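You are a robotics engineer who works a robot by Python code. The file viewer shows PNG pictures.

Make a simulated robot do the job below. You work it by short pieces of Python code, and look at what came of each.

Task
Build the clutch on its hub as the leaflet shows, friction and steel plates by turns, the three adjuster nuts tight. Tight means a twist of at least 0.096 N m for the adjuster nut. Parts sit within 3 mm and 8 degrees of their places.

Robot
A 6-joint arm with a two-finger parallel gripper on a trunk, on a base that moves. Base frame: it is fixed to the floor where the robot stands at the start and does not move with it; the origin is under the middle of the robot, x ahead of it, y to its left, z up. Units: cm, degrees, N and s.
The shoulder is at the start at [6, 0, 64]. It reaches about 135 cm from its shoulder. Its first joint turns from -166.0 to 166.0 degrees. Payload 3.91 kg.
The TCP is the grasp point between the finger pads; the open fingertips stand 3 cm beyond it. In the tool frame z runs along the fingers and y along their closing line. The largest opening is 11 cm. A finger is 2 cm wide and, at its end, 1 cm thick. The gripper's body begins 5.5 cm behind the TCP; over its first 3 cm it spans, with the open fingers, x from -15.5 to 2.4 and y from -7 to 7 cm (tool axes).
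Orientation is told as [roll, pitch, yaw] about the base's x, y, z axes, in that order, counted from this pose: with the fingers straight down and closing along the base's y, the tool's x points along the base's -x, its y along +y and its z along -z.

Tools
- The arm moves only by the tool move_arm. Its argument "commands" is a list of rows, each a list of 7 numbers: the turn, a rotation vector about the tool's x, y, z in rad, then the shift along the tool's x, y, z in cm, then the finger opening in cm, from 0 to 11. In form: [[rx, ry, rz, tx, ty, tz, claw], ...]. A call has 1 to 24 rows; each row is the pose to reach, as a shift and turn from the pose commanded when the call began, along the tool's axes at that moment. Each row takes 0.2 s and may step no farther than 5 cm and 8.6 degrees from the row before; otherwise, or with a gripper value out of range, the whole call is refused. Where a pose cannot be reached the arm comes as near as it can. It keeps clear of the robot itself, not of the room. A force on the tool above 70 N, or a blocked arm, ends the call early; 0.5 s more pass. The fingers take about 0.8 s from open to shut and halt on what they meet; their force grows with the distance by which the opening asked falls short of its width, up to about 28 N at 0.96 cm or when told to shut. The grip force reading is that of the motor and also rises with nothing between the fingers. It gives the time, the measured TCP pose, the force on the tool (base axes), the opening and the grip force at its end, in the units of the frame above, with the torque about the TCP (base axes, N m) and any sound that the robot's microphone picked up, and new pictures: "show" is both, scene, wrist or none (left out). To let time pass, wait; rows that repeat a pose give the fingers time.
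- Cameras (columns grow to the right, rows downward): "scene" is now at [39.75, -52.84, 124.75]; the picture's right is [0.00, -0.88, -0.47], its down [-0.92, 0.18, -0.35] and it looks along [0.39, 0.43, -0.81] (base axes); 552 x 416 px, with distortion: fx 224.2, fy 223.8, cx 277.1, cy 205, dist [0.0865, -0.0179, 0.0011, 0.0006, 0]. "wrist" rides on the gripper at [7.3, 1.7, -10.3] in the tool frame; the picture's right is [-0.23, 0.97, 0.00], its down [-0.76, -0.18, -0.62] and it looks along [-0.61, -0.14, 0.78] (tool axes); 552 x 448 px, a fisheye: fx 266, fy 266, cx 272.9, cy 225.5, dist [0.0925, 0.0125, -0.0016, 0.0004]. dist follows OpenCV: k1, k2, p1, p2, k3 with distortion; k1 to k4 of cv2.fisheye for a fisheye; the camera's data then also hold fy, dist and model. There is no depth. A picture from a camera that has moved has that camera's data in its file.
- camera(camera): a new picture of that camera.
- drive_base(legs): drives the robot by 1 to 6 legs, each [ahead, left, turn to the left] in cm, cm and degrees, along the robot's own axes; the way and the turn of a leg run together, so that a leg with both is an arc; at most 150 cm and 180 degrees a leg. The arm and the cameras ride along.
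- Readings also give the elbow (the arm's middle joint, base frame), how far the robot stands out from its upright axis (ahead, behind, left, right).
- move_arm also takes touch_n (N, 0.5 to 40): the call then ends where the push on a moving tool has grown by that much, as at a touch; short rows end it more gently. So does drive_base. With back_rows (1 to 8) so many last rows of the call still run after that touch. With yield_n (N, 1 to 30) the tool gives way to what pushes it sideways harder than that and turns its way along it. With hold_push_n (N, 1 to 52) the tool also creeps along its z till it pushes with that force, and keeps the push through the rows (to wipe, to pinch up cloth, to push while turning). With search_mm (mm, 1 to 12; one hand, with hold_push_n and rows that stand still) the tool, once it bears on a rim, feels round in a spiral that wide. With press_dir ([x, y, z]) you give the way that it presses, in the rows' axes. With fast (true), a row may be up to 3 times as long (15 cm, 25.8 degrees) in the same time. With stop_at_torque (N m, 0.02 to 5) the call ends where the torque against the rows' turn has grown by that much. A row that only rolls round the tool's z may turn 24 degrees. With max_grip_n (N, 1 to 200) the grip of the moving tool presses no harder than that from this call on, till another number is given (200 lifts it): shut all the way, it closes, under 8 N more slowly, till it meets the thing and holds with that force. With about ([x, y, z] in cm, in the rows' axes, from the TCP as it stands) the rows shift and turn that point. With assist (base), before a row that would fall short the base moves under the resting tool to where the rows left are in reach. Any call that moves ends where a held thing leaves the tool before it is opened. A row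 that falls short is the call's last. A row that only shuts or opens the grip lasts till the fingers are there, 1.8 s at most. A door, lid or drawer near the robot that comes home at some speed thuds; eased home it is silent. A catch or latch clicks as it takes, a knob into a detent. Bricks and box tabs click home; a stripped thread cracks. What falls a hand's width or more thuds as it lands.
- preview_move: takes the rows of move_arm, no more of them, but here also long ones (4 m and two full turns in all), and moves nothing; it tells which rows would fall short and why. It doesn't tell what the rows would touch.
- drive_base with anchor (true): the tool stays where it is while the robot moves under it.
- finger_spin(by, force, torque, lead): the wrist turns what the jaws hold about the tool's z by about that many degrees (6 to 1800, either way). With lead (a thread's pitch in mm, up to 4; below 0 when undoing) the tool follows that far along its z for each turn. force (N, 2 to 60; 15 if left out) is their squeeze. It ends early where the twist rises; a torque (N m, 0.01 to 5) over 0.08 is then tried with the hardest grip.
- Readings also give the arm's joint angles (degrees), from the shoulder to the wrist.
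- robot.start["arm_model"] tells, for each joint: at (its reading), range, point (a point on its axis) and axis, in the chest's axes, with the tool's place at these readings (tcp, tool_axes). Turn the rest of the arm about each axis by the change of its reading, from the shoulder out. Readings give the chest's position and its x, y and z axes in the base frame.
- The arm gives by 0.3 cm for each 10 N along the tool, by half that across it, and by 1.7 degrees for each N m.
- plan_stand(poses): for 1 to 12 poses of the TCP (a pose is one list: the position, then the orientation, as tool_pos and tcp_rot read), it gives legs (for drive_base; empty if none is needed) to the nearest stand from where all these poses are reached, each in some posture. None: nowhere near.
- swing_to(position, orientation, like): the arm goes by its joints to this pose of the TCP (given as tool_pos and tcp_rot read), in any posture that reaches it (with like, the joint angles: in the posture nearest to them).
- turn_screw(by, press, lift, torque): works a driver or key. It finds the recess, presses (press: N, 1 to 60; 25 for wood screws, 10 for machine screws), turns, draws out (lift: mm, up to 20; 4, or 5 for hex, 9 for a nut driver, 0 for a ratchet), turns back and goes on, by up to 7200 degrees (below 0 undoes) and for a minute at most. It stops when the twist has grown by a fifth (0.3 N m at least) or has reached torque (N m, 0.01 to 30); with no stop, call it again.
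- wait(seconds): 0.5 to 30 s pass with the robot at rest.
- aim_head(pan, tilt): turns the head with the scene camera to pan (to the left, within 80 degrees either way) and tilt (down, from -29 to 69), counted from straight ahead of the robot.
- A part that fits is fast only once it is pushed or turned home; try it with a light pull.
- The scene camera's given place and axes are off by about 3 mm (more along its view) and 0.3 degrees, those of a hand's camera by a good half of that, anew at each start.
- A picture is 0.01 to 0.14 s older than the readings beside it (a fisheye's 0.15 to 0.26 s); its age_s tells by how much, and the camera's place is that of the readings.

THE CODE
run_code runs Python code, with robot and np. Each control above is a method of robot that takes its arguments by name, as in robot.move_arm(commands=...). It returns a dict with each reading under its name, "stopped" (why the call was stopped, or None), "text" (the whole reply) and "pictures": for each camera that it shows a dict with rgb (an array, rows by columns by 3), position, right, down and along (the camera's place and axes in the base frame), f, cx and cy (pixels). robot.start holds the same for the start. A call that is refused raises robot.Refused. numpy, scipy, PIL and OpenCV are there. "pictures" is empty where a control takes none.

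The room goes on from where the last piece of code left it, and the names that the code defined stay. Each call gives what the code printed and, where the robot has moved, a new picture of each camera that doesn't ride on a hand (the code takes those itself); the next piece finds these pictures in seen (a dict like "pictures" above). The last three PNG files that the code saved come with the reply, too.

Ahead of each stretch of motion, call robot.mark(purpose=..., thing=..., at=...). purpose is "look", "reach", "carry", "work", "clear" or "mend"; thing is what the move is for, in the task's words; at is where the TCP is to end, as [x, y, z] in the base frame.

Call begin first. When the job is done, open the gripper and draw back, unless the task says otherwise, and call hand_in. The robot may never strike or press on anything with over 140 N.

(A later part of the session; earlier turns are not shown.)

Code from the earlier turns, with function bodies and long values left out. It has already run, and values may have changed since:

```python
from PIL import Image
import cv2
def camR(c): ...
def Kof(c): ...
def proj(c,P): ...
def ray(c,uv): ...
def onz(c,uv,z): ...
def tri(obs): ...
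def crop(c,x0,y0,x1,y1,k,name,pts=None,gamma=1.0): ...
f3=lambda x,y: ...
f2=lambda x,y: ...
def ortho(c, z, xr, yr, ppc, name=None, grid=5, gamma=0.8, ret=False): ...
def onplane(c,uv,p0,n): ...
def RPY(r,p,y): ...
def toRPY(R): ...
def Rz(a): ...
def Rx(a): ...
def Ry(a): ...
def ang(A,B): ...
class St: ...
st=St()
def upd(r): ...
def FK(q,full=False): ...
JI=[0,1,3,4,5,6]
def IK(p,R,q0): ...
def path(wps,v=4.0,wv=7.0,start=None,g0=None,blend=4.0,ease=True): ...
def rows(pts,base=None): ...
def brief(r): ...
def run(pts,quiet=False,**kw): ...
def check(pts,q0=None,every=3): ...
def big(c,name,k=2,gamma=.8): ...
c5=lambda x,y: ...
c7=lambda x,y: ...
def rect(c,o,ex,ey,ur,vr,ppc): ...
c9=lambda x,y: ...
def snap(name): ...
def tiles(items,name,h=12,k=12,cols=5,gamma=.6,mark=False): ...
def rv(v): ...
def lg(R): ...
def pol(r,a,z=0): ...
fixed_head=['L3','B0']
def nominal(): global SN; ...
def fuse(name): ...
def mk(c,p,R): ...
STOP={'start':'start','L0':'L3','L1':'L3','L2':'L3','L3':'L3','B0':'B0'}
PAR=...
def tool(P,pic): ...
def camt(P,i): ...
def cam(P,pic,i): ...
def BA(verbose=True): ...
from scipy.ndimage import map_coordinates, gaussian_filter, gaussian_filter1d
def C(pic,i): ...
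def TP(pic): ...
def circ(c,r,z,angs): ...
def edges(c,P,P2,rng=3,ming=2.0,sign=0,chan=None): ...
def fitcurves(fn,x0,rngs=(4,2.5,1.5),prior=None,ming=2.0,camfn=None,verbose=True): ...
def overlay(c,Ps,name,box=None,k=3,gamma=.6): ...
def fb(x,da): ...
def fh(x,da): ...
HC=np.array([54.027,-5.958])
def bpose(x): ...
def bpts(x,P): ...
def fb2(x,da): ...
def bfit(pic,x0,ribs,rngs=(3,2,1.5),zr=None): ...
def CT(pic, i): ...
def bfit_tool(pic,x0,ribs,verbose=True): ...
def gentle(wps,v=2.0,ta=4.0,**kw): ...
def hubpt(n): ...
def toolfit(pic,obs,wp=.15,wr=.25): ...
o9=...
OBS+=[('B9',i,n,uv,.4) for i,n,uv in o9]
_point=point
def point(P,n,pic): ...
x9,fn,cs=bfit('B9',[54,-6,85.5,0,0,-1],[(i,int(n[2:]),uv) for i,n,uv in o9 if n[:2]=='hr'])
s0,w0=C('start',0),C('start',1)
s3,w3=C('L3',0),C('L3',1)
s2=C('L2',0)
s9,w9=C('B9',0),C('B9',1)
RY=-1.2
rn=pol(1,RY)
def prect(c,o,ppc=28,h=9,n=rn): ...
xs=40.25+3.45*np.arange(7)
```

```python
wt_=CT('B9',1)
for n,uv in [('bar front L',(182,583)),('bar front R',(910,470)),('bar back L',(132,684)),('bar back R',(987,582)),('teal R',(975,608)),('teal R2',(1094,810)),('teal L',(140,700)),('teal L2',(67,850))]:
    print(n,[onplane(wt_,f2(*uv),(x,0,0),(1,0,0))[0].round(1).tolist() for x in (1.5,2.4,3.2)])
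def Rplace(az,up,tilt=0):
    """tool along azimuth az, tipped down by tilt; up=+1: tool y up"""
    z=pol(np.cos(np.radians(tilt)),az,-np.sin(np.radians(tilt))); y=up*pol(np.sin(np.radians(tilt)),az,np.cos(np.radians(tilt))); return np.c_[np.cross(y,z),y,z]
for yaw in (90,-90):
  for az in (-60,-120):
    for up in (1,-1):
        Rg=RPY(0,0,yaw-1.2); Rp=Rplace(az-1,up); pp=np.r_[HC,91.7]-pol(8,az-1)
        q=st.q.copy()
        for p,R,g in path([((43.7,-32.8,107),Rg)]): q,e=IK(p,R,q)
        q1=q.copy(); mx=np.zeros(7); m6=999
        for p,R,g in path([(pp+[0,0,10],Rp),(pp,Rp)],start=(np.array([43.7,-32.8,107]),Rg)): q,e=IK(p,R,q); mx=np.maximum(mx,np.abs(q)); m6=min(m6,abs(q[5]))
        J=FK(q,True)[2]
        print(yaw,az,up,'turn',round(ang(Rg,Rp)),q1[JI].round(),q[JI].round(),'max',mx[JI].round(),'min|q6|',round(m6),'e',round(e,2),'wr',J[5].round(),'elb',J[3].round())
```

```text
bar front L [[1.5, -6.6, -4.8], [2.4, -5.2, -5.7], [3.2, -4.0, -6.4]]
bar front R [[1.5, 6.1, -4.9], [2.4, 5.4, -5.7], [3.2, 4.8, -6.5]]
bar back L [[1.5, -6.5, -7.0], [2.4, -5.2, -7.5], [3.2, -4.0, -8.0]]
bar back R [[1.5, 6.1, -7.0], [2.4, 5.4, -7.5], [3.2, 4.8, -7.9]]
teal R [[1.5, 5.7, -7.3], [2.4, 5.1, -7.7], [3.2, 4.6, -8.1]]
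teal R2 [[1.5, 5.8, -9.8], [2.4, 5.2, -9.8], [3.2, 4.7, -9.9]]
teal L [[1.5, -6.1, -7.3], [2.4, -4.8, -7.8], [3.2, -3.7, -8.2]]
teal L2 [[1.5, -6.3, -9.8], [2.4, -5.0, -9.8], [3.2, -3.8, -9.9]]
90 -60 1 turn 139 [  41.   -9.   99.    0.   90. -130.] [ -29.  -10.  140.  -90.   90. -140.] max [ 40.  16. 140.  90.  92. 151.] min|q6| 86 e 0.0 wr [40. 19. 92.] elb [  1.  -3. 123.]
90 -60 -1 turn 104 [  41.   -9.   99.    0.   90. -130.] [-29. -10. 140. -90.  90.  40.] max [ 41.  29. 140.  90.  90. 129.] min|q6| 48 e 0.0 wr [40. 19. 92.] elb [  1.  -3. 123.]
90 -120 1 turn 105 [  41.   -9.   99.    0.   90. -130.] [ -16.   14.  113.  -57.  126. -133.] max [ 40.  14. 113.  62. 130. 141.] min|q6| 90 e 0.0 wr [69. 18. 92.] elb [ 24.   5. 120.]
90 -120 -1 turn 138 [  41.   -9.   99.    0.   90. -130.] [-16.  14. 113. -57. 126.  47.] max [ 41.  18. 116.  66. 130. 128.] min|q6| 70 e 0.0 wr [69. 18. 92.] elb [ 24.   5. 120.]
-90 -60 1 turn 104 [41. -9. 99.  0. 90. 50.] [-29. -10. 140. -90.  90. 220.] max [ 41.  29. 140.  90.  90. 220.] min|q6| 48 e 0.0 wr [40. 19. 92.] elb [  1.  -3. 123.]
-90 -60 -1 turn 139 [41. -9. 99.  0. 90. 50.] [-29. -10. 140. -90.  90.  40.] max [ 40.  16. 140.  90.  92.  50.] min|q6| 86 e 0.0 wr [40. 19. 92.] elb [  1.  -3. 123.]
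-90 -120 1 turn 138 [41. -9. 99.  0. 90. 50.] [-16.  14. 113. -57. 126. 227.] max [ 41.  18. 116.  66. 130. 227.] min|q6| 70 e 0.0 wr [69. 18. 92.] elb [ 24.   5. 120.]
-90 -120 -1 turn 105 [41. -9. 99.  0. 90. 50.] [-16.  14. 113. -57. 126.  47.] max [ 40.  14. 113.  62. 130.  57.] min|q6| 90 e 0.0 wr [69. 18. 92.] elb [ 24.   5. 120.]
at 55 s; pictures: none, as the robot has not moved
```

```python
HC=np.array([54.06,-6.05]); HY=-0.94
# ---- simple clearance model
def boxpts(x,y,z,n=4):
    g=np.stack(np.meshgrid(np.linspace(*x,n),np.linspace(*y,n),np.linspace(*z,n)),-1).reshape(-1,3); return g
def handpts(w):
    h=w/2+.05
    F=np.vstack([boxpts((-1,1),(s*h,s*(h+1)),(0,3),3) for s in(1,-1)]+[boxpts((-1,1),(s*h,s*(h+1.4)),(-5.5,0),3) for s in(1,-1)])
    B=np.vstack([boxpts((-2.4,2.4),(-6.3,6.3),(-8.5,-5.5),5),boxpts((-4,4),(-6.3,6.3),(-14,-8.5),5),boxpts((-9.5,-4.5),(-2.5,2.5),(-13,-2.8),4),boxpts((5.5,9.3),(0,3.6),(-13,-9.3),3)])
    a=np.radians(np.arange(0,360,30)); Wr=np.vstack([np.c_[6*np.cos(a),6*np.sin(a),np.full(12,z)] for z in(-17,-20.5,-24)])
    return F,np.vstack([B,Wr])
RACK={}
for k in range(7): RACK[k]=dict(c=np.array([40.25+3.47*k,-32.7-.073*k,92.1 if k<4 else 92.7]),r=7.35 if k<4 else 7.9)
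EXTRA={}
def clear(P,skip=()):
    d={}; d['table']=np.where((P[:,0]>34)&(P[:,1]<54)&(P[:,1]>-67),P[:,2]-84.05,99).min()
    q=np.abs(P[:,:2]-HC)-10.6; d['base']=np.linalg.norm(np.maximum(np.c_[q,P[:,2]-85.4],0),axis=1).min()
    r=np.linalg.norm(P[:,:2]-HC,axis=1); d['basket']=np.hypot(np.maximum(np.abs(r-8.3)-.26,0),np.maximum(P[:,2]-90.4,0)).min()
    d['studs']=min(np.hypot(np.maximum(np.linalg.norm(P[:,:2]-HC-pol(3.62,HY+a)[:2],axis=1)-.33,0),np.maximum(P[:,2]-(94.2 if a%120 else 93.3),0)).min() for a in range(0,360,60))
    for k,v in RACK.items():
        D=P-v['c']; n=D@rn; rr=np.linalg.norm(D-np.outer(n,rn),axis=1); d['pl%d'%k]=np.hypot(np.maximum(np.abs(n)-.2,0),np.maximum(rr-v['r'],0)).min()
    q=np.abs(P[:,:2]-[50.6,-32.9])-[12.3,7.3]; d['rack']=np.linalg.norm(np.maximum(np.c_[q,P[:,2]-88.4],0),axis=1).min()
    d['leaflet']=np.linalg.norm(np.maximum(np.c_[(70.2+.58*(P[:,2]-84)-P[:,0])*.865,np.abs(P[:,1]+17.6)-21.5,P[:,2]-111],0),axis=1).min()
    for k,(c,h) in EXTRA.items(): d[k]=np.linalg.norm(np.maximum(np.abs(P-c)-h,0),axis=1).min()
    return {k:v for k,v in d.items() if k not in skip}
def vet(pts,held=None,skip=(),q0=None,lim=1.5):
    q=(st.q if q0 is None else q0).copy(); lo=q.copy(); hi=q.copy(); dq=0
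    for i,(p,R,g) in enumerate(pts):
        qq,e=IK(p,R,q); dq=max(dq,np.abs(qq-q).max()); q=qq; lo=np.minimum(lo,q); hi=np.maximum(hi,q)
        F,B=handpts(g); msg=[]
        for n,P in (('fing',F),('body',B),('held',held)):
            if P is None: continue
            msg+=['%s-%s %.1f'%(n,k,v) for k,v in clear(p+P@R.T,skip).items() if v<lim]
        if msg or e>.05: print(i,p.round(1),msg,'e%.2f'%e if e>.05 else '')
    print('rows',len(pts),'q lo',lo[JI].round(),'hi',hi[JI].round(),'max step',round(dq,1)); return q
RG=RPY(0,0,-90+RY)
pre=np.array([50.66,-32.9,106.0])
pts=path([((52.5,-18,106),RPY(0,0,-45),4.0),(pre,RG,2.0)],blend=8,wv=8); vet(pts)
robot.mark(purpose='reach',thing='friction plate 1',at=pre.tolist())
r=run(pts+[pts[-1]])
def snapf(n): a,b=snap(n); fixed_head.append(n); return a,b
a,b=snapf('P0'); big(a,'a.png',3,.7); big(b,'b.png',2,.7)
```

```text
rows 14 q lo [  7. -11.  95.   0.  82.  -6.] hi [ 37.  -4. 109.   0.  88.  55.] max step 5.2
t 59.1 pos [50.7, -32.92, 105.75] rot [0.2, 0.2, -91.2] F [0.6, -0.3, -0.2] T [0.01, 0.01, 0.02] w 2.0 ff 0.1 q [36.6, -4.2, 0.0, 95.9, 0.3, 88.1, 54.6] stop None
   > joints allow a turn about the tool's z of: [110.0, -220.0]
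   cmd-meas [-0.04  0.02  0.25] [-0.196  0.204  0.   ]
at 59 s; pictures: scene, a.png, b.png
```

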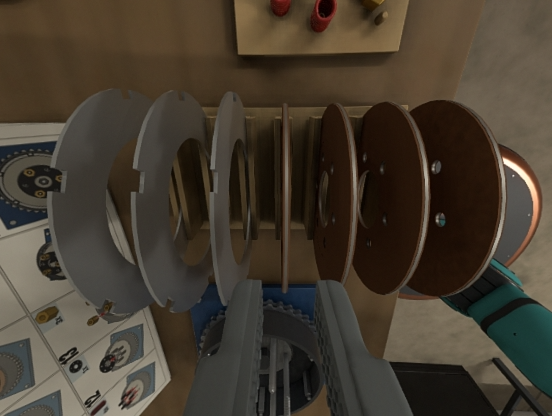

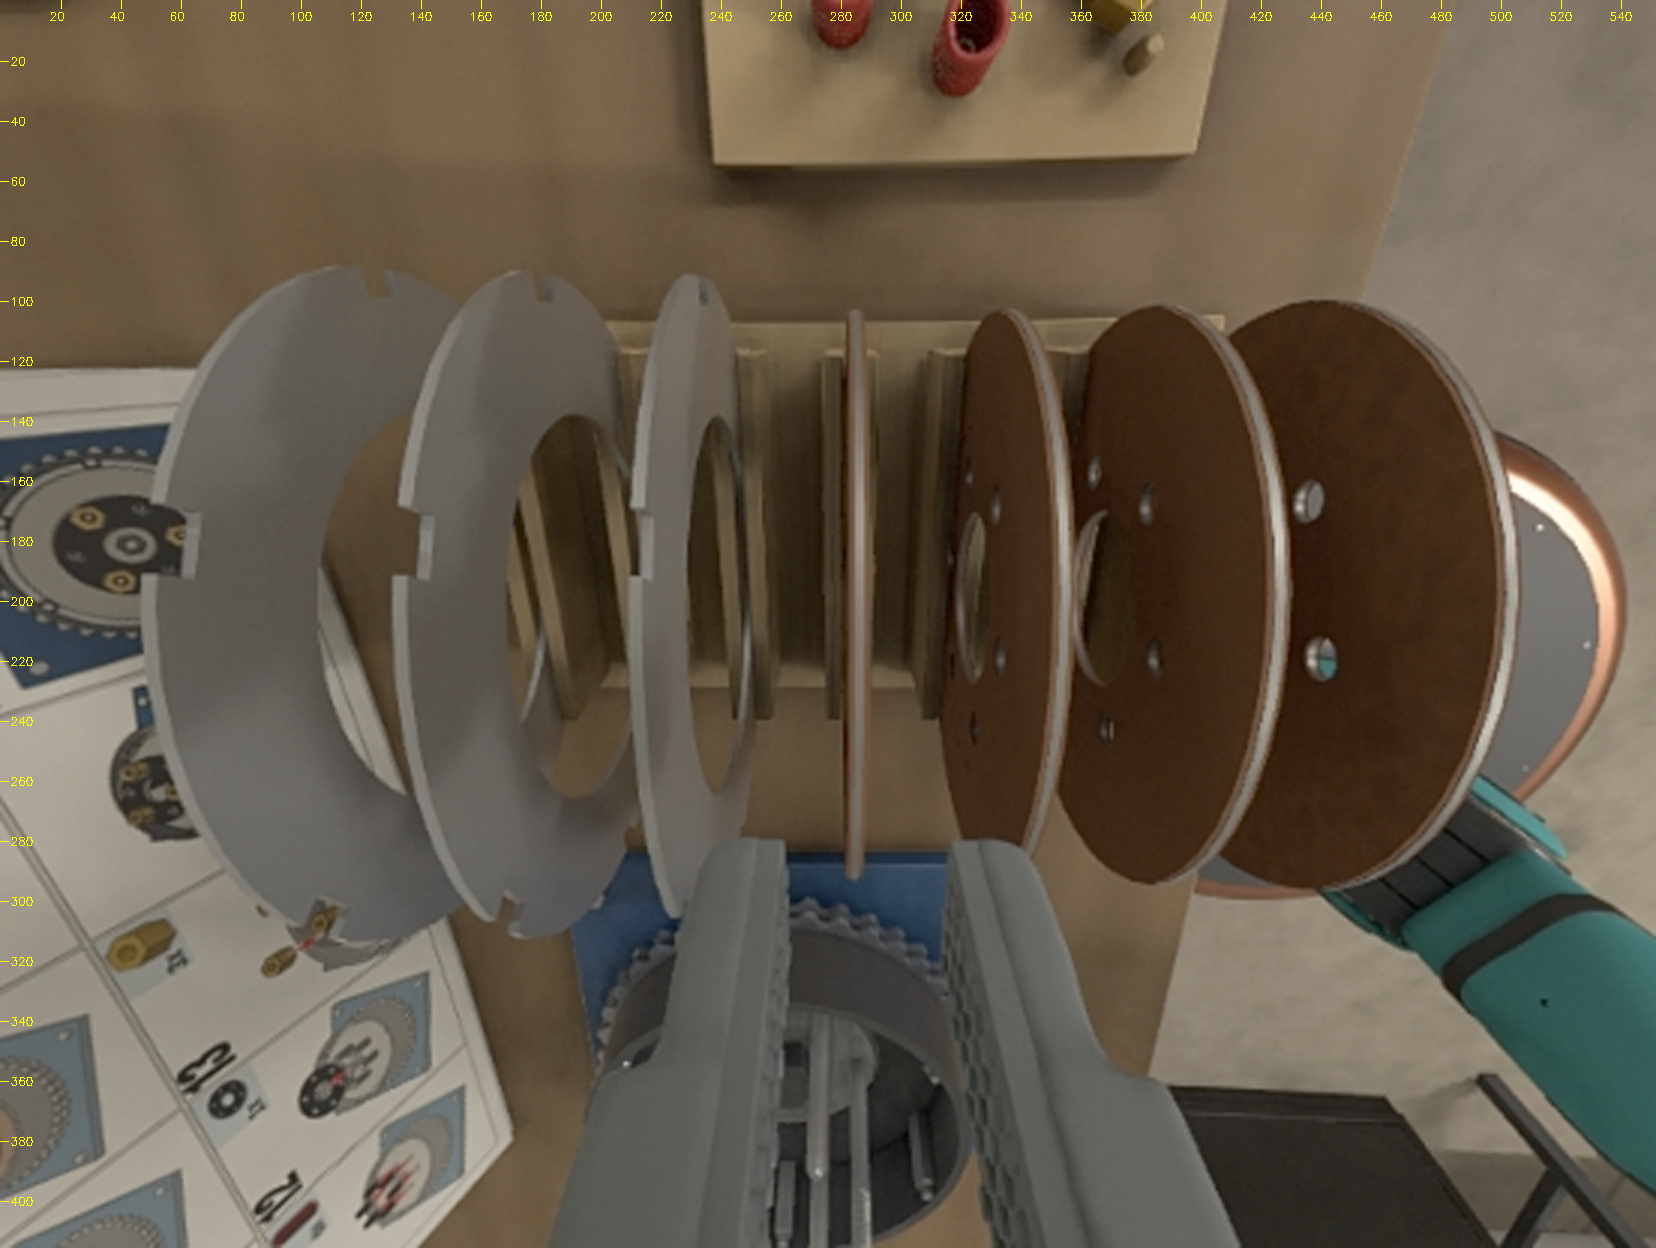

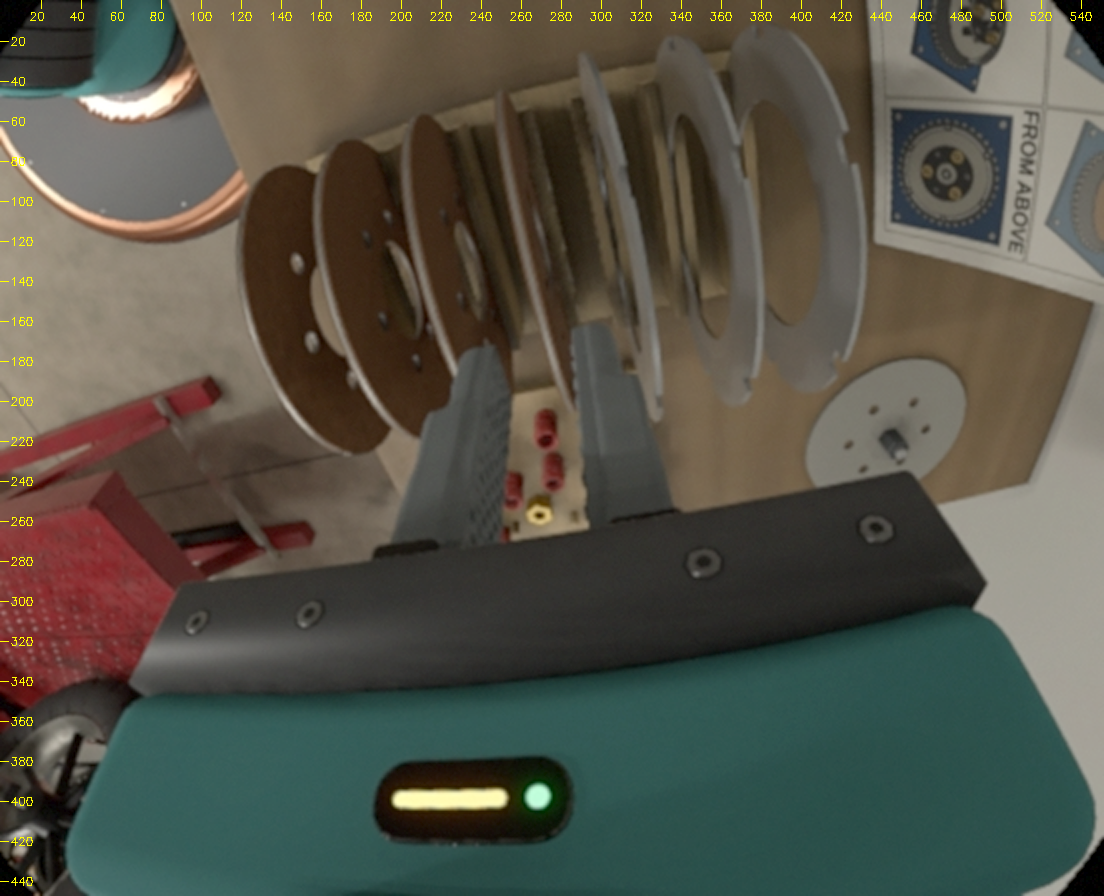

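```python
sp,wp_=C('P0',0),C('P0',1)
def pframe(x):  # x: centre(3), yaw, lean, phi ; columns: up-radial, side, normal
    R=Rz(x[3])@Ry(x[4])@Rx(x[5]); return np.array(x[:3]),np.c_[R[:,2],-R[:,1],R[:,0]]
def ppts(fr,r,a,h):
    a=np.radians(np.atleast_1d(a)); return fr[0]+np.c_[r*np.cos(a),r*np.sin(a),h+0*a]@fr[1].T
def sil(fr,cm,r,t,a,inner=False):
    L=(cm['position']-fr[0])@fr[1]; ar=np.radians(a); s=np.sign(L[2])
    facing=(L[0]*np.cos(ar)+L[1]*np.sin(ar)>r)
    if inner: facing=~facing
    return ppts(fr,r,a,np.where(facing,-s,s)*t/2)
def handmask(pic,i):
    c=CT(pic,i); m=np.zeros(c['rgb'].shape[:2],np.uint8); h=c['w']/2
    for s in(1,-1):
        for y1,z in((1.15,(0,3.05)),(1.55,(-2.5 if i==0 else -5.5,0.1))):
            uv=proj(c,boxpts((-1.05,1.05),(s*(h-.05),s*(h+y1)),z,4)); cv2.fillConvexPoly(m,cv2.convexHull(np.clip(uv,-2000,2000).astype(np.int32)),1)
    if i==1: cv2.fillPoly(m,[np.array([[60,448],[60,335],[88,288],[455,232],[500,290],[552,400],[552,448]])],1)
    return cv2.dilate(m,np.ones((7,7),np.uint8))
def vis(cm,P,k,mask,rack=None):
    ok=P[:,2]>88.8; o=cm['position']
    for j,v in (rack or RACK).items():
        if j==k: continue
        t=((v['c']-o)@rn)/((P-o)@rn); X=o+(P-o)*t[:,None]; ok&=~((t>0)&(t<1)&(np.linalg.norm(X-v['c'],axis=1)<v['r']+.6))
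    uv=proj(cm,P).round().astype(int); H,W=mask.shape; ins=(uv[:,0]>=0)&(uv[:,0]<W)&(uv[:,1]>=0)&(uv[:,1]<H); ok&=ins
    ok[ok]&=mask[uv[ok,1],uv[ok,0]]==0
    return ok
views=[(sp,handmask('P0',0)),(wp_,handmask('P0',1)),(w3,handmask('L3',1))]
def fitplate(k,views,free_r=True,pts=(),x0=None,r=None,t=None):
    v=RACK[k]; t=t or (.35 if k<4 else .25); x0=np.r_[v['c'],RY,0,0,r or v['r']] if x0 is None else x0
    AA=np.arange(-120,121,3.)
    if k>=4: AA=AA[np.abs((AA%60)-30)>7]
    fr=pframe(x0); sel=[vis(cm,sil(fr,cm,x0[6],t,AA),k,m) for cm,m in views]
    fn=lambda x,da:[(cm,sil(pframe(x),cm,x[6],t,AA[s]+da)) for (cm,m),s in zip(views,sel) if s.sum()>0]
    def pr(x):
        o=[(x[3]-RY)/1.0,x[4]/1.5,x[5]/10,(x[6]-x0[6])/(1 if free_r else .003)]; fr=pframe(x)
        for cm,rr,a,uv in pts:
            s=np.sign((cm['position']-fr[0])@fr[1][:,2]); o+=list(proj(cm,ppts(fr,rr,a,s*t/2))[0]-uv)
        return np.array(o)
    x=fitcurves(fn,x0,(5,3,2,1.5),prior=pr,ming=1.5); return x,fn,pr
PF={}
for k in (0,1,2,4,5,6):
    x,fn,pr=fitplate(k,views[:2]); PF[k]=(x,fn); print(k,x)
x,fn,pr=fitplate(3,[views[2],views[1],views[0]]); PF[3]=(x,fn); print(3,x)
overlay(sp,[a[1] for k in PF for a in PF[k][1](PF[k][0],0) if a[0] is sp],'a.png',(30,70,530,330),3)
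overlay(wp_,[a[1] for k in PF for a in PF[k][1](PF[k][0],0) if a[0] is wp_],'b.png',(100,0,450,240),4)
```

```text
n/mad [(53, 58, 0.3), (51, 66, 0.36)]
0 [ 40.411 -32.926  92.541  -1.346   1.906   0.223   7.256]
n/mad [(68, 70, 0.23), (47, 51, 0.22)]
1 [ 43.591 -32.971  92.16   -1.009   0.299   0.158   7.273]
n/mad [(53, 54, 0.19), (38, 40, 0.16)]
2 [ 47.103 -33.008  92.111  -0.896   0.35    0.007   7.281]
n/mad [(42, 44, 0.11), (39, 43, 0.13)]
4 [ 54.141 -33.102  92.723  -0.981  -0.046   0.039   8.019]
n/mad [(50, 52, 0.12), (56, 59, 0.12)]
5 [ 57.654 -33.17   92.757  -0.952  -0.069   0.08    8.01 ]
n/mad [(41, 42, 0.15), (49, 53, 0.07)]
6 [ 61.166 -33.23   92.764  -0.897  -0.115  -0.228   8.01 ]
n/mad [(52, 62, 0.38), (39, 50, 0.17), (63, 77, 0.41)]
3 [ 50.659 -33.178  91.672  -0.4    -0.009   0.079   7.461]
at 59 s; pictures: a.png, b.png
```

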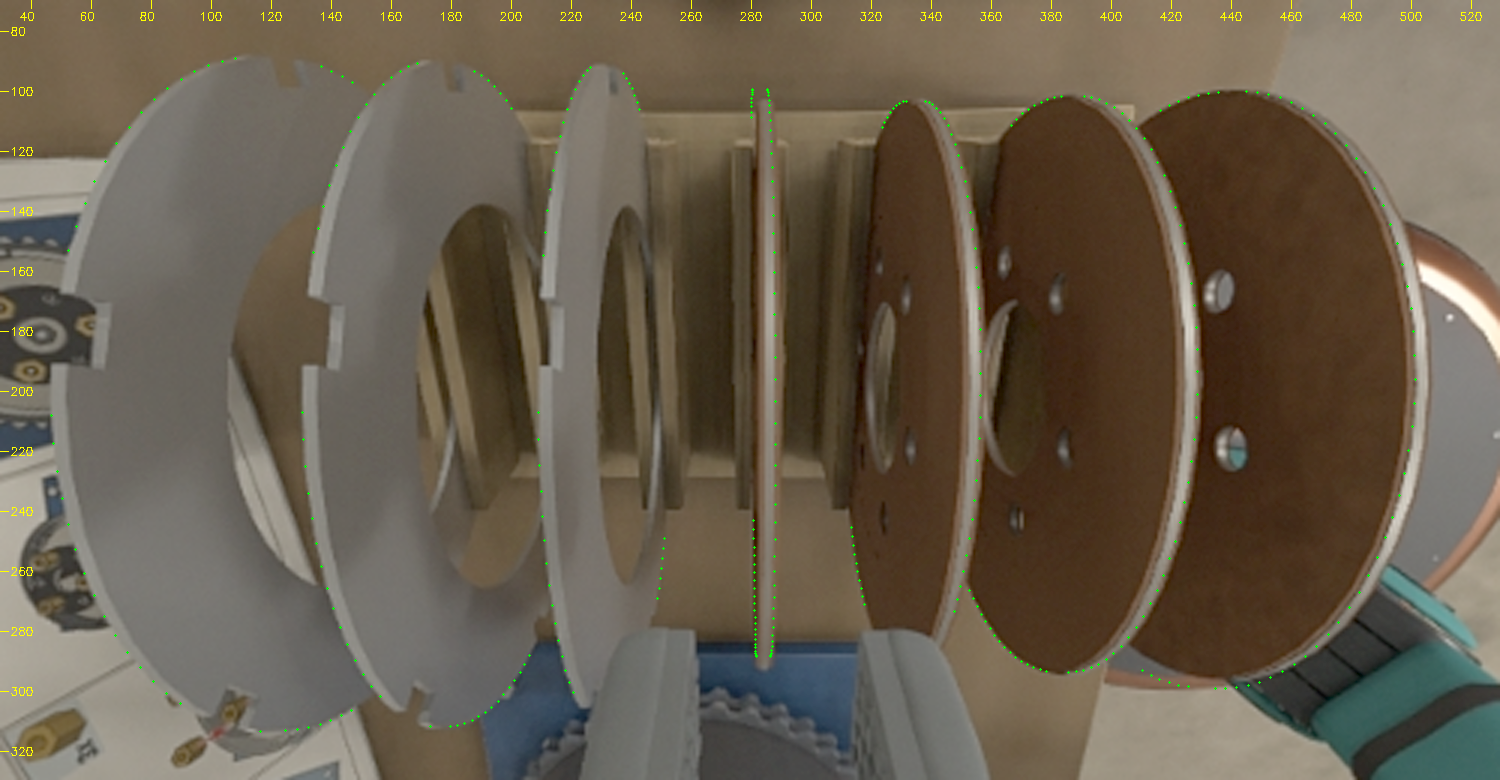

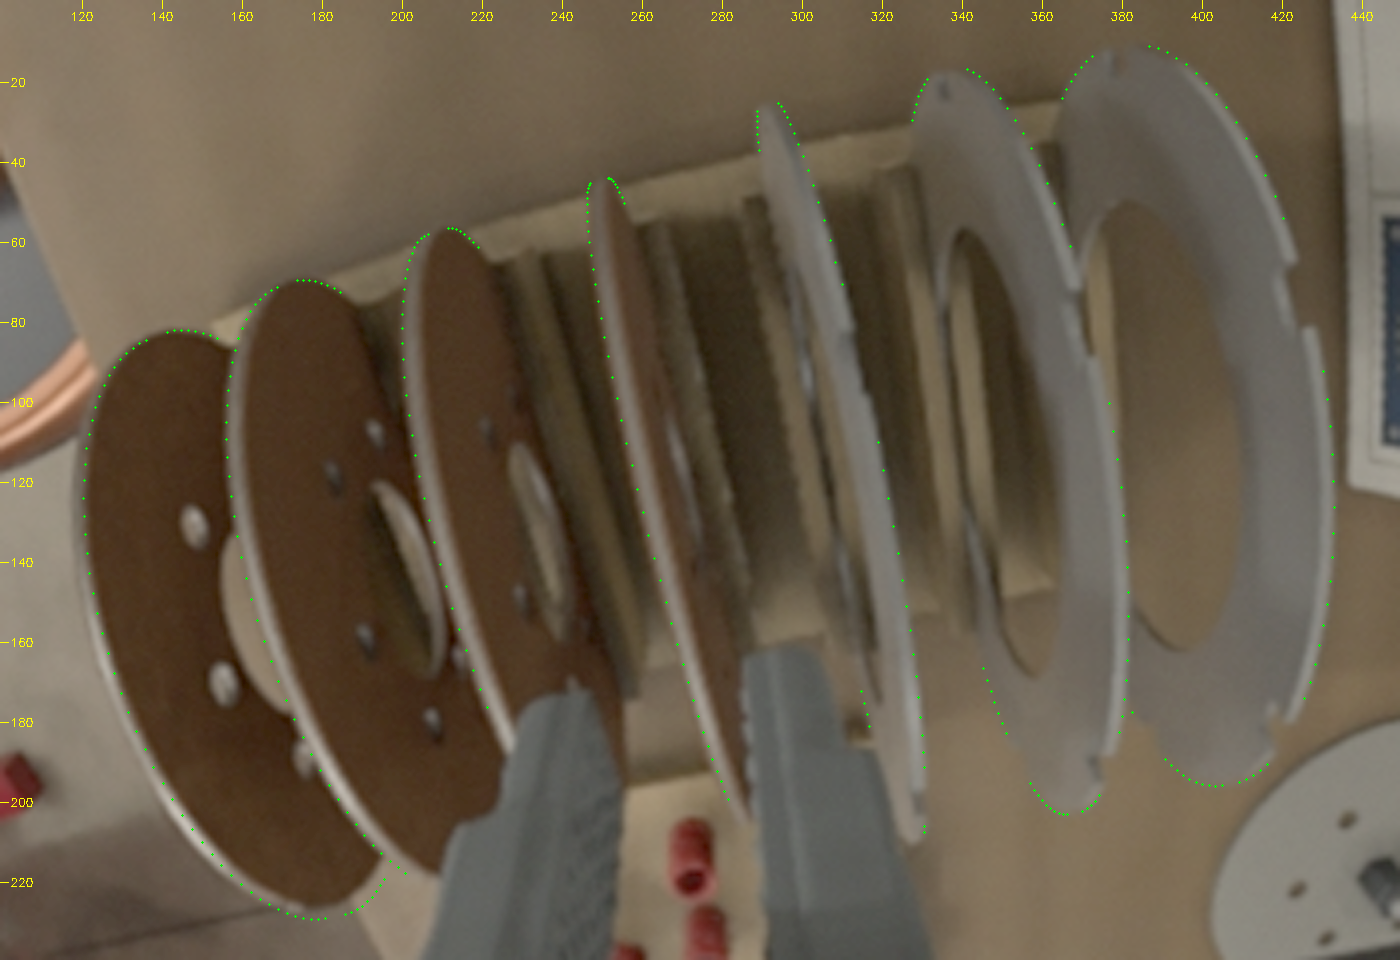

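```python
RY=-0.95; rn=pol(1,RY); RG=RPY(0,0,-90+RY)
for k in range(7): RACK[k]=dict(c=np.array([40.075+3.515*k,-32.89-.056*k,92.1 if k<4 else 92.75]),r=7.28 if k<4 else 8.0)
def face(cm,k,ppc=50,ur=(-8.5,8.5),vr=(-3,8.5),t=None,phi=0):
    v=RACK[k]; t=t or (.35 if k<4 else .25); s=np.sign((cm['position']-v['c'])@rn); side=np.cross([0,0,1],rn)
    a=rect(cm,v['c']+rn*s*t/2,-side,np.array([0,0,1.]),ur,vr,ppc); a=np.ascontiguousarray((255*(a/255.)**.55).astype(np.uint8))
    P=lambda u,w:(int(round((u-ur[0])*ppc*16)),int(round((vr[1]-w)*ppc*16)))
    cv2.circle(a,P(0,0),int(v['r']*ppc*16),(0,255,0),1,cv2.LINE_AA,4)
    for an in range(0,360,60):
        if k<4: cv2.circle(a,P(3.61*np.sin(np.radians(an+phi)),3.61*np.cos(np.radians(an+phi))),int(.4*ppc*16),(0,255,0),1,cv2.LINE_AA,4)
        else:
            e=np.array([np.sin(np.radians(an+30+phi)),np.cos(np.radians(an+30+phi))]); f=np.array([e[1],-e[0]])
            q=[P(*(e*r_+f*w_)) for r_,w_ in((8.2,.5),(7.4,.5),(7.4,-.5),(8.2,-.5))]; cv2.polylines(a,[np.array(q)],False,(0,255,0),1,cv2.LINE_AA,4)
    cv2.circle(a,P(0,0),int((2.3 if k<4 else 5)*ppc*16),(0,255,0),1,cv2.LINE_AA,4)
    return a
kw=dict(ppc=50,ur=(-5,5),vr=(-3,5))
Image.fromarray(np.vstack([np.hstack([face(sp,k,**kw) for k in(0,1,2)]),np.hstack([face(wp_,k,**kw) for k in(0,1,2)]),np.hstack([face(w3,3,**kw),face(w3,2,**kw),face(w0,0,**kw)])])).save('a.png')
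kw=dict(ppc=45,ur=(-8.6,8.6),vr=(-1.5,8.5))
Image.fromarray(np.vstack([np.hstack([face(sp,k,**kw),face(wp_,k,**kw)]) for k in(4,5,6)])).save('b.png')
T=[]
for cm,a_ in((s9,30),(s9,330),(s9,90),(s9,270)):
  col=[]
  for z in (90.22,89.7):
    e=pol(1,a_-1.08); a=rect(cm,np.r_[PAR['hb'][:2],z]+e*7.9,np.array([e[1],-e[0],0]),e,(-1,1),(-1,1),180); a=np.ascontiguousarray((255*np.clip(a/170.,0,1)**.6).astype(np.uint8))
    for i in range(11): cv2.line(a,(i*36,0),(i*36,14 if i==5 else 7),(255,255,0),1); cv2.line(a,(0,i*36),(14 if i==5 else 7,i*36),(255,255,0),1)
    col.append(a)
  T.append(np.vstack(col))
Image.fromarray(np.hstack(T)).save('c.png')
```

```text
at 59 s; pictures: a.png, b.png, c.png
```

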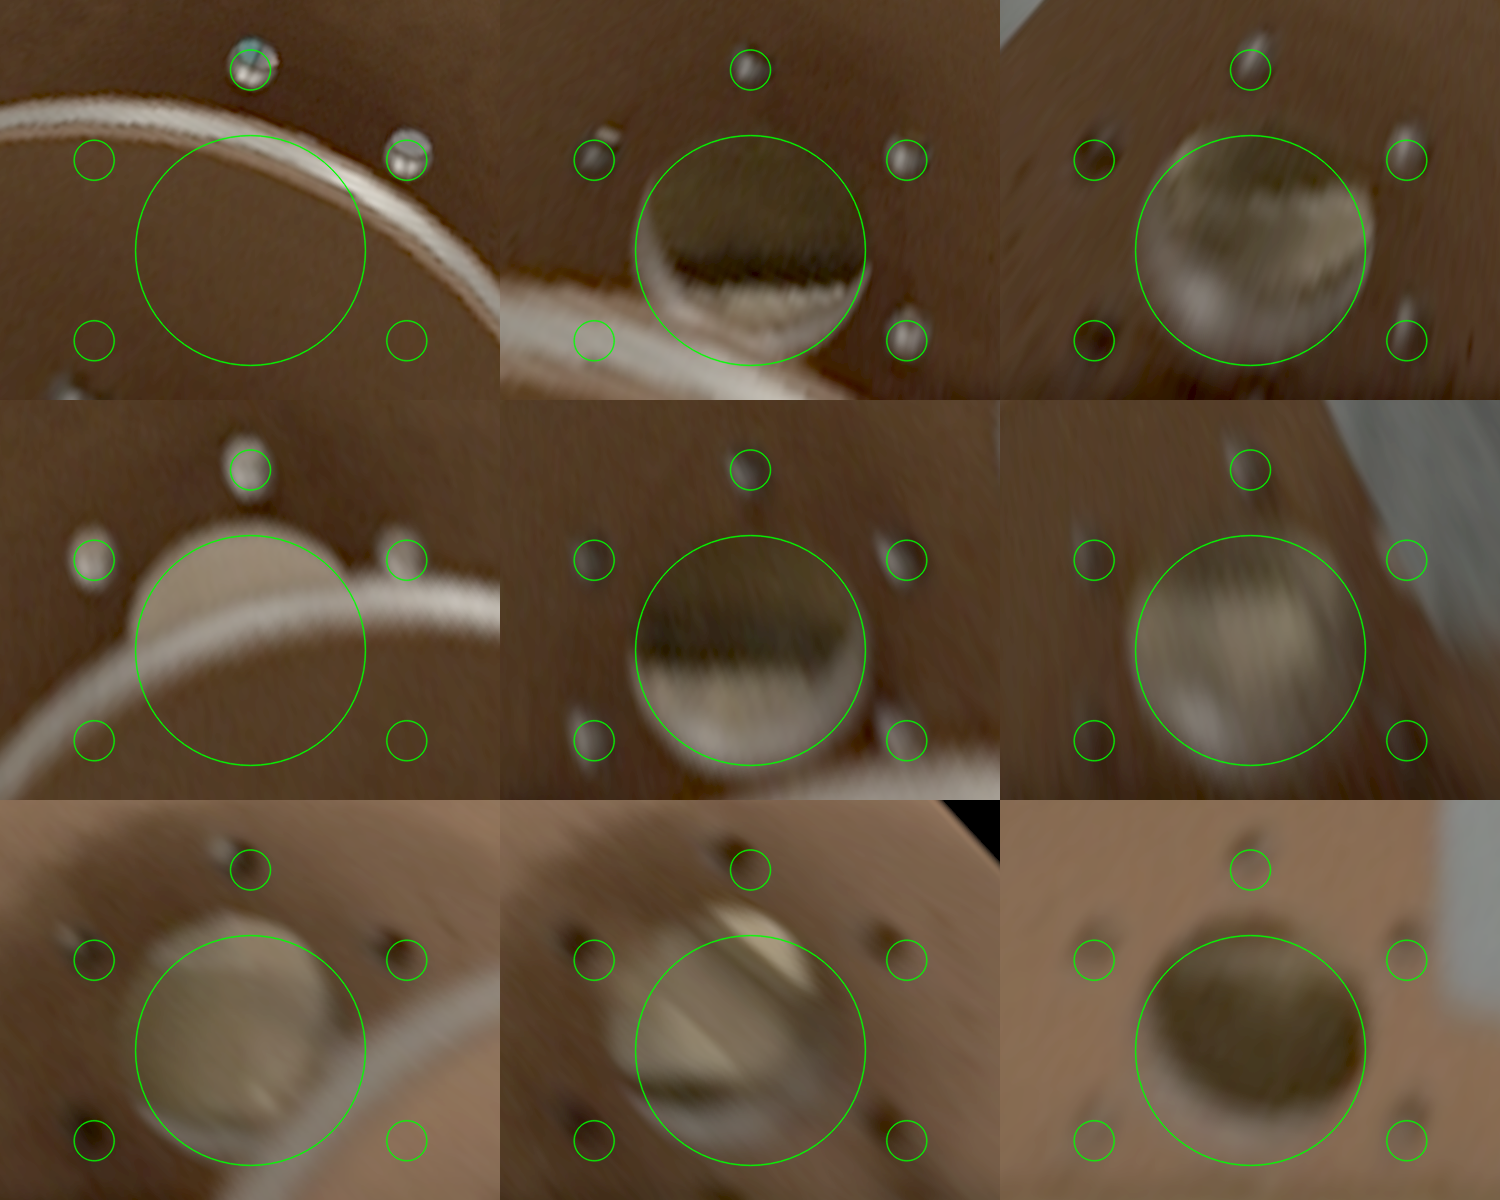

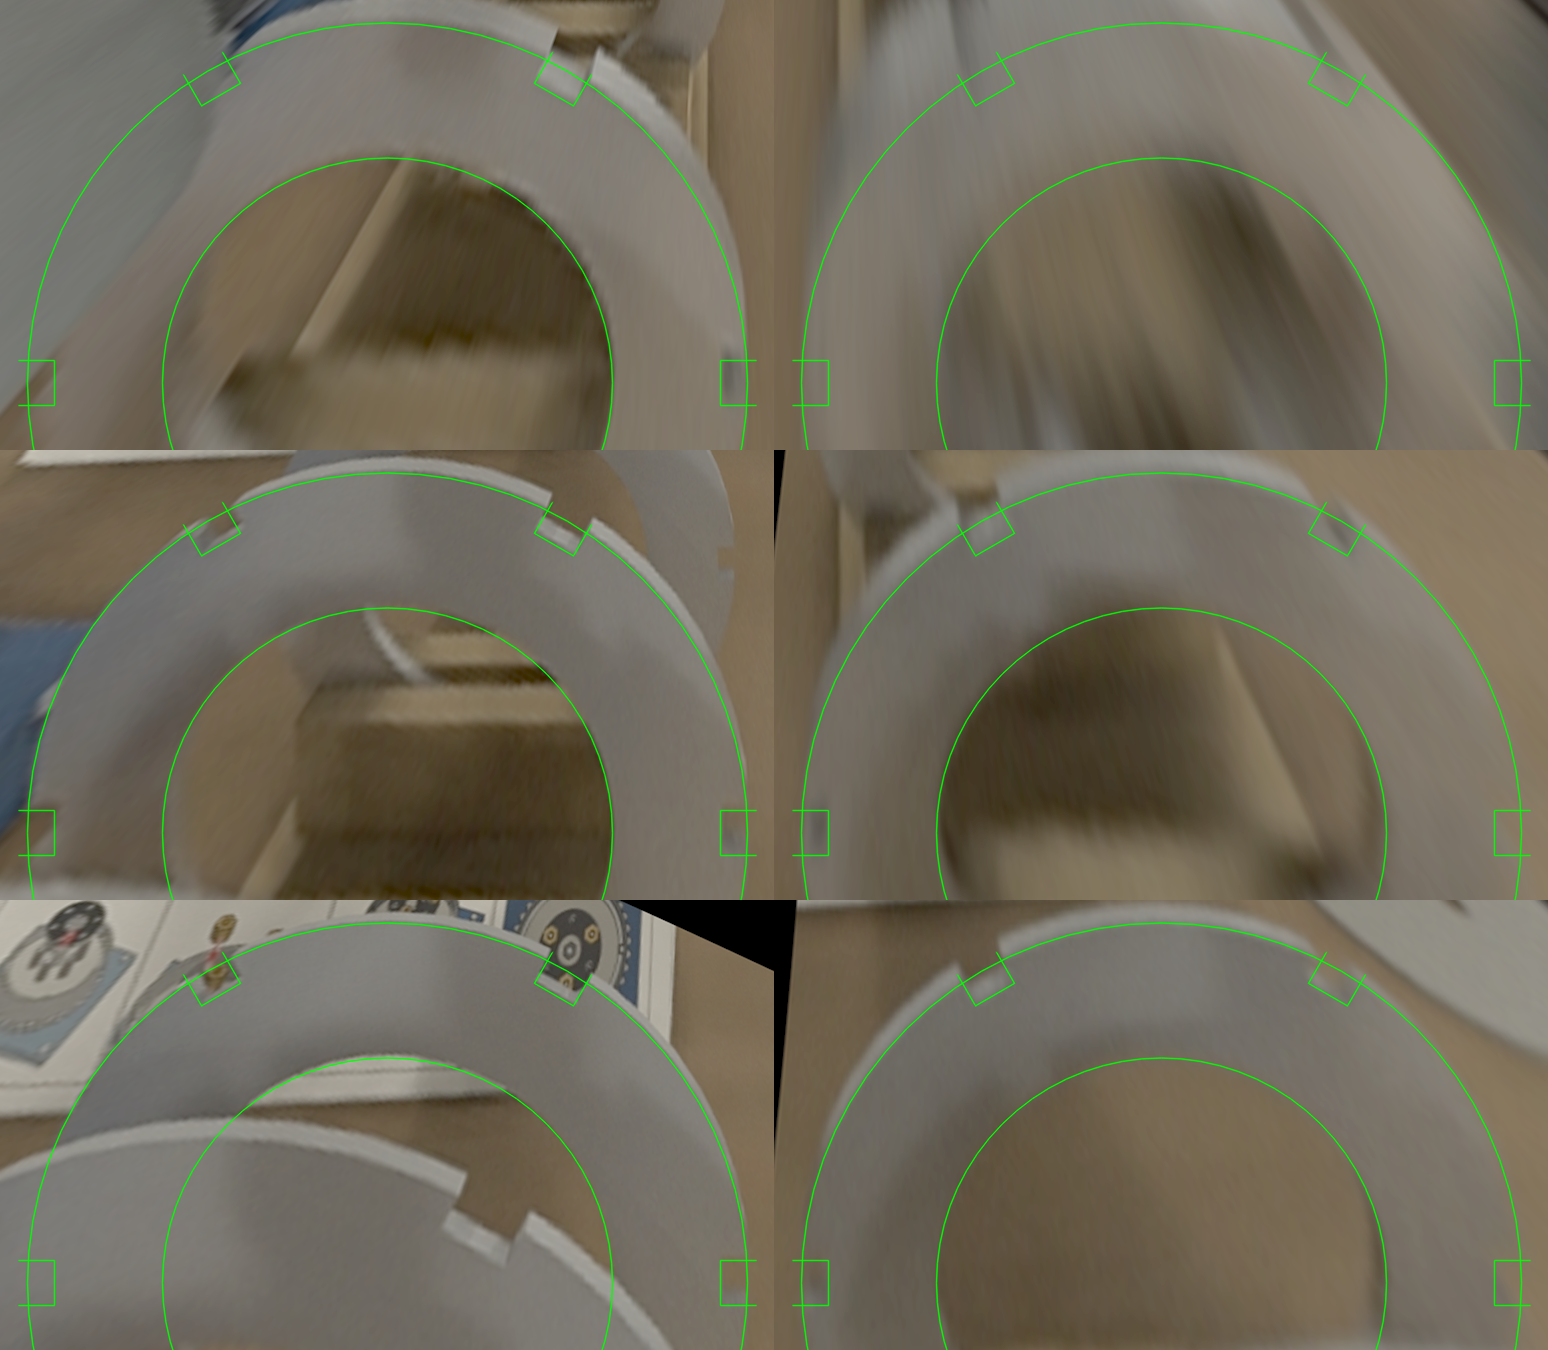

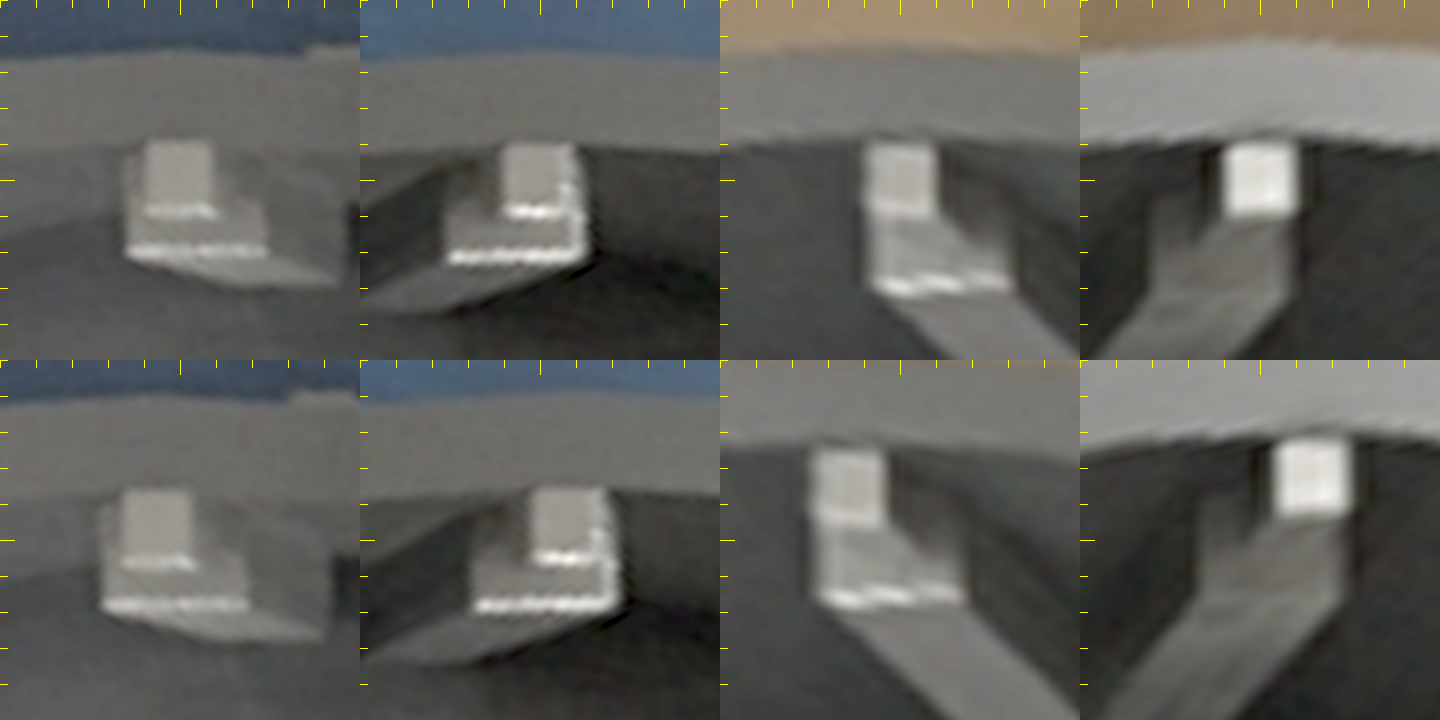

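```python
def grasp_plate(k,depth,thing):
    v=RACK[k]; gp=v['c']+[0,0,v['r']-depth+3]
    robot.mark(purpose='reach',thing=thing,at=gp.tolist())
    run(path([(gp,RG,1.7)],v=3))
    run([(gp,RG,0)]); return gp
gp=grasp_plate(3,1.8,'friction plate 1')
snapf('P1')
robot.mark(purpose='carry',thing='friction plate 1',at=(gp+[0,0,5]).tolist())
r=run(path([(gp+[0,0,4.8],RG,0)],v=2.5)); 
a,b=snapf('P2'); big(b,'b.png',2,.7)
```

```text
t 60.4 pos [50.54, -33.03, 100.44] rot [0.1, -0.1, -91.1] F [0.0, -0.1, 0.8] T [0.01, 0.0, -0.01] w 1.71 ff 0.1 q [36.6, -4.3, 0.0, 101.6, 0.0, 82.5, 54.6] stop None
   > joints allow a turn about the tool's z of: [110.0, -220.0]
   cmd-meas [ 0.08  -0.028  0.14 ] [0.102 0.098 0.15 ]
t 61.0 pos [50.59, -33.01, 100.46] rot [0.1, 0.0, -91.1] F [0.2, 0.4, -0.5] T [-0.03, -0.03, 0.01] w 0.32 ff 27.9 q [36.5, -4.2, 0.0, 101.5, 0.0, 82.6, 54.6] stop None
   > mean force: [0.29, 0.25, -0.24]
   > joints allow a turn about the tool's z of: [110.0, -220.0]
   cmd-meas [ 0.03  -0.048  0.12 ] [0.002 0.1   0.15 ]
t 62.6 pos [50.68, -32.99, 105.33] rot [0.1, 0.0, -91.1] F [0.2, 0.2, -2.6] T [0.03, 0.01, 0.01] w 0.28 ff 28.7 q [36.5, -4.2, 0.0, 96.4, 0.0, 87.6, 54.7] stop None
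   > joints allow a turn about the tool's z of: [110.0, -220.0]
   cmd-meas [-0.06  -0.068  0.05 ] [0.002 0.1   0.15 ]
at 63 s; pictures: scene, b.png
```

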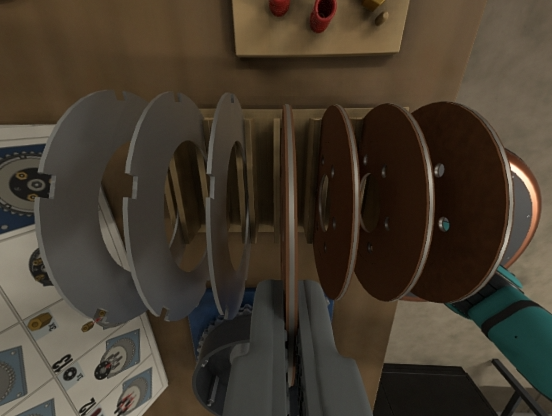

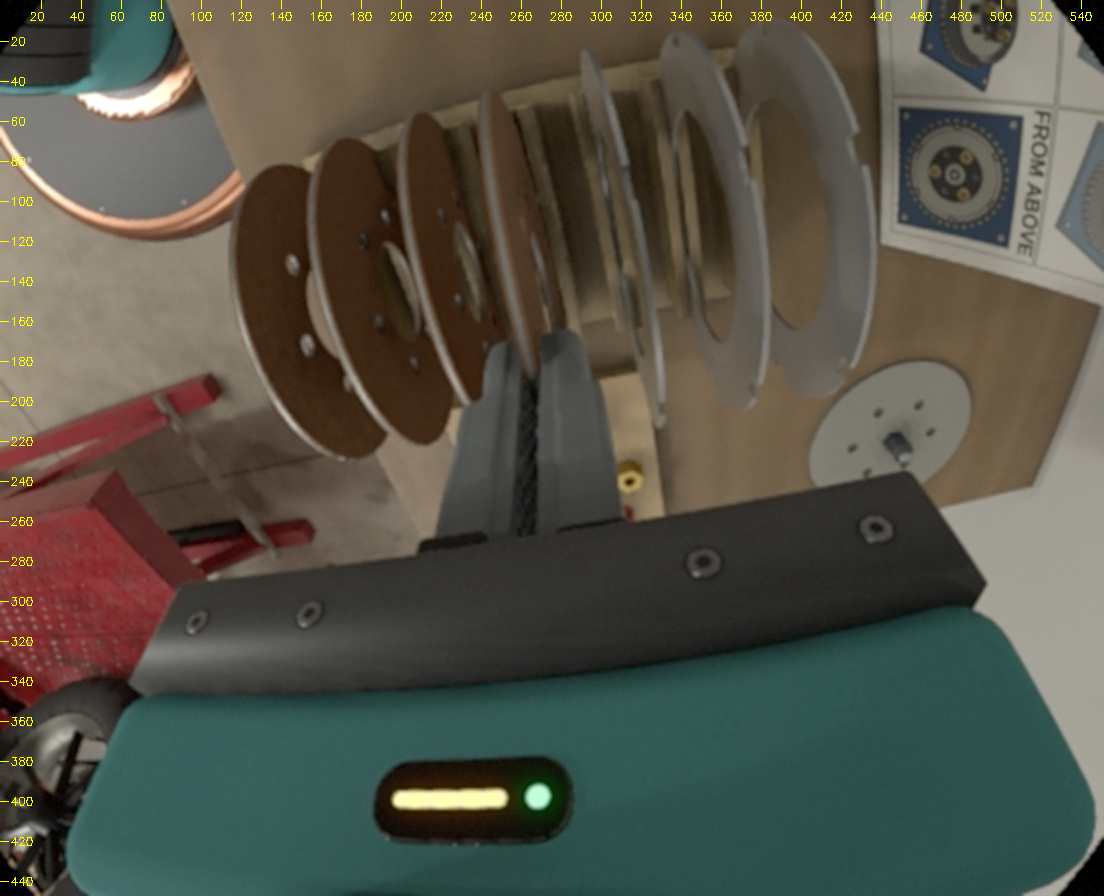

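```python
from scipy.interpolate import PchipInterpolator
def hframe(x):  # plate in tool: centre(3), tilt about x, tilt about z, phi; columns: radial toward the hand, side, normal(+y)
    R=Rx(x[3])@Rz(x[4])@Ry(x[5]); return np.array(x[:3]),R@np.array([[0,-1,0],[0,0,1],[-1,0,0.]])
def inhand(pic,r,t,x0,steel=False,show=None,verbose=True):
    cs=[CT(pic,0),CT(pic,1)]; ms=[handmask(pic,0),handmask(pic,1)]
    AA=np.arange(-180,180,2.)
    if steel: AA=AA[np.abs((AA%60)-30)>5.5]
    fr=hframe(x0); sel=[]
    for cm,m in zip(cs,ms):
        uv=proj(cm,sil(fr,cm,r,t,AA)).round().astype(int); H,W=m.shape; ok=(uv[:,0]>=0)&(uv[:,0]<W)&(uv[:,1]>=0)&(uv[:,1]<H); ok[ok]&=m[uv[ok,1],uv[ok,0]]==0; sel.append(ok)
    fn=lambda x,da:[(cm,sil(hframe(x),cm,r,t,AA[s]+da)) for cm,s in zip(cs,sel)]
    return cs,fn
def tangent(cm,fr,r,side):
    L=(cm['position']-fr[0])@fr[1]; d=np.hypot(L[0],L[1]); a=np.degrees(np.arctan2(L[1],L[0]))+side*np.degrees(np.arccos(r/d)); return ppts(fr,r,a,0)[0]
def showtan(pic,r,x,name):
    cs=[CT(pic,0),CT(pic,1)]; fr=hframe(x); it=[(cs[0],proj(cs[0],tangent(cs[0],fr,r,1))[0]),(cs[1],proj(cs[1],tangent(cs[1],fr,r,-1))[0])]
    print([u for c,u in it]); return it
p,R=fuse('P1'); print('from poses',R.T@(RACK[3]['c']-p))
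xh=np.r_[R.T@(RACK[3]['c']-p),0,0,0]; xh[1]=0
it=showtan('P2',7.28,xh,'')
# same prediction for the plate as it stood in P0, as a check of the method
p,R=fuse('P0'); it+=showtan('P0',7.28,np.r_[R.T@(RACK[3]['c']-p),0,0,0],'')
tiles(it,'a.png',h=12,k=14,cols=4)
def sweep(keys,ch,up=-1,v=4.2,wv=7.5,ta=2.5,g=None):
    """keys: rows of (x,y,z of the point ch in the hand, azimuth, tilt, grip[, slow])"""
    K=np.array([list(k)+[1]*(7-len(k)) for k in keys],float)
    L=np.maximum(np.linalg.norm(np.diff(K[:,:3],axis=0),axis=1)/v,np.hypot(np.diff(K[:,3]),np.diff(K[:,4]))/wv); S=np.r_[0,np.cumsum(np.maximum(L,.2))]
    sp=PchipInterpolator(S,K); s=np.linspace(0,S[-1],400); X=sp(s); X[:,6]=K[np.clip(np.searchsorted(S,s),1,len(K)-1),6]
    def pose(x): R=Rplace(x[3],up,x[4]); return x[:3]-R@ch,R
    PP=[pose(x) for x in X]; dt=[max(np.linalg.norm(PP[i+1][0]-PP[i][0])/v,ang(PP[i][1],PP[i+1][1])/wv)*X[i+1,6]+1e-6 for i in range(399)]
    dt=gaussian_filter1d(np.array(dt),3,mode='nearest'); U=np.r_[0,np.cumsum(dt)]; tot=U[-1]; ta=min(ta,tot); T=tot+ta; N=int(np.ceil(T)); t=np.arange(1,N+1)*T/N
    u=np.where(t<ta,t*t/(2*ta),np.where(t>T-ta,tot-(T-t)**2/(2*ta),t-ta/2)); return [(*pose(x),float(x[5])) for x in sp(np.interp(u,U,s))]
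def state(ch,up=-1):
    p,R=st.cmd; xa=R[:,0]; az=np.degrees(np.arctan2(xa[1],xa[0]))-90*up; z=R[:,2]; tl=np.degrees(np.arctan2(-z[2],z@pol(1,az))); return [*(p+R@ch),az%360,tl,st.g]
def disc(ch,r): a=np.radians(np.arange(0,360,15)); return np.vstack([ch+np.c_[q*np.cos(a),0*a,q*np.sin(a)] for q in (r,r*.7)])
ch=xh[:3].copy(); k0=state(ch); print(k0)
del RACK[3]
AZ=300+HY
pts=sweep([k0,(50.7,-27,102.5,k0[3]+2,90,0),(51.5,-17,105,235,70,0),(53.6,-8,101,288,25,0),(*HC,95.6,AZ,4,0)],ch)
vet(pts,disc(ch,7.28))
```

```text
from poses [-0.049  0.08   8.37 ]
[array([286.359, 106.071]), array([243.714,  44.787])]
[array([284.718, 103.87 ]), array([250.038,  45.271])]
[np.float64(50.619185115955254), np.float64(-33.107142250424495), np.float64(97.00952192643032), np.float64(179.05), np.float64(90.0), 0.0]
rows 25 q lo [-29. -16.  91. -86.  87.  11.] hi [ 36.  -4. 136.   0. 103.  57.] max step 6.7
at 63 s; pictures: a.png
```

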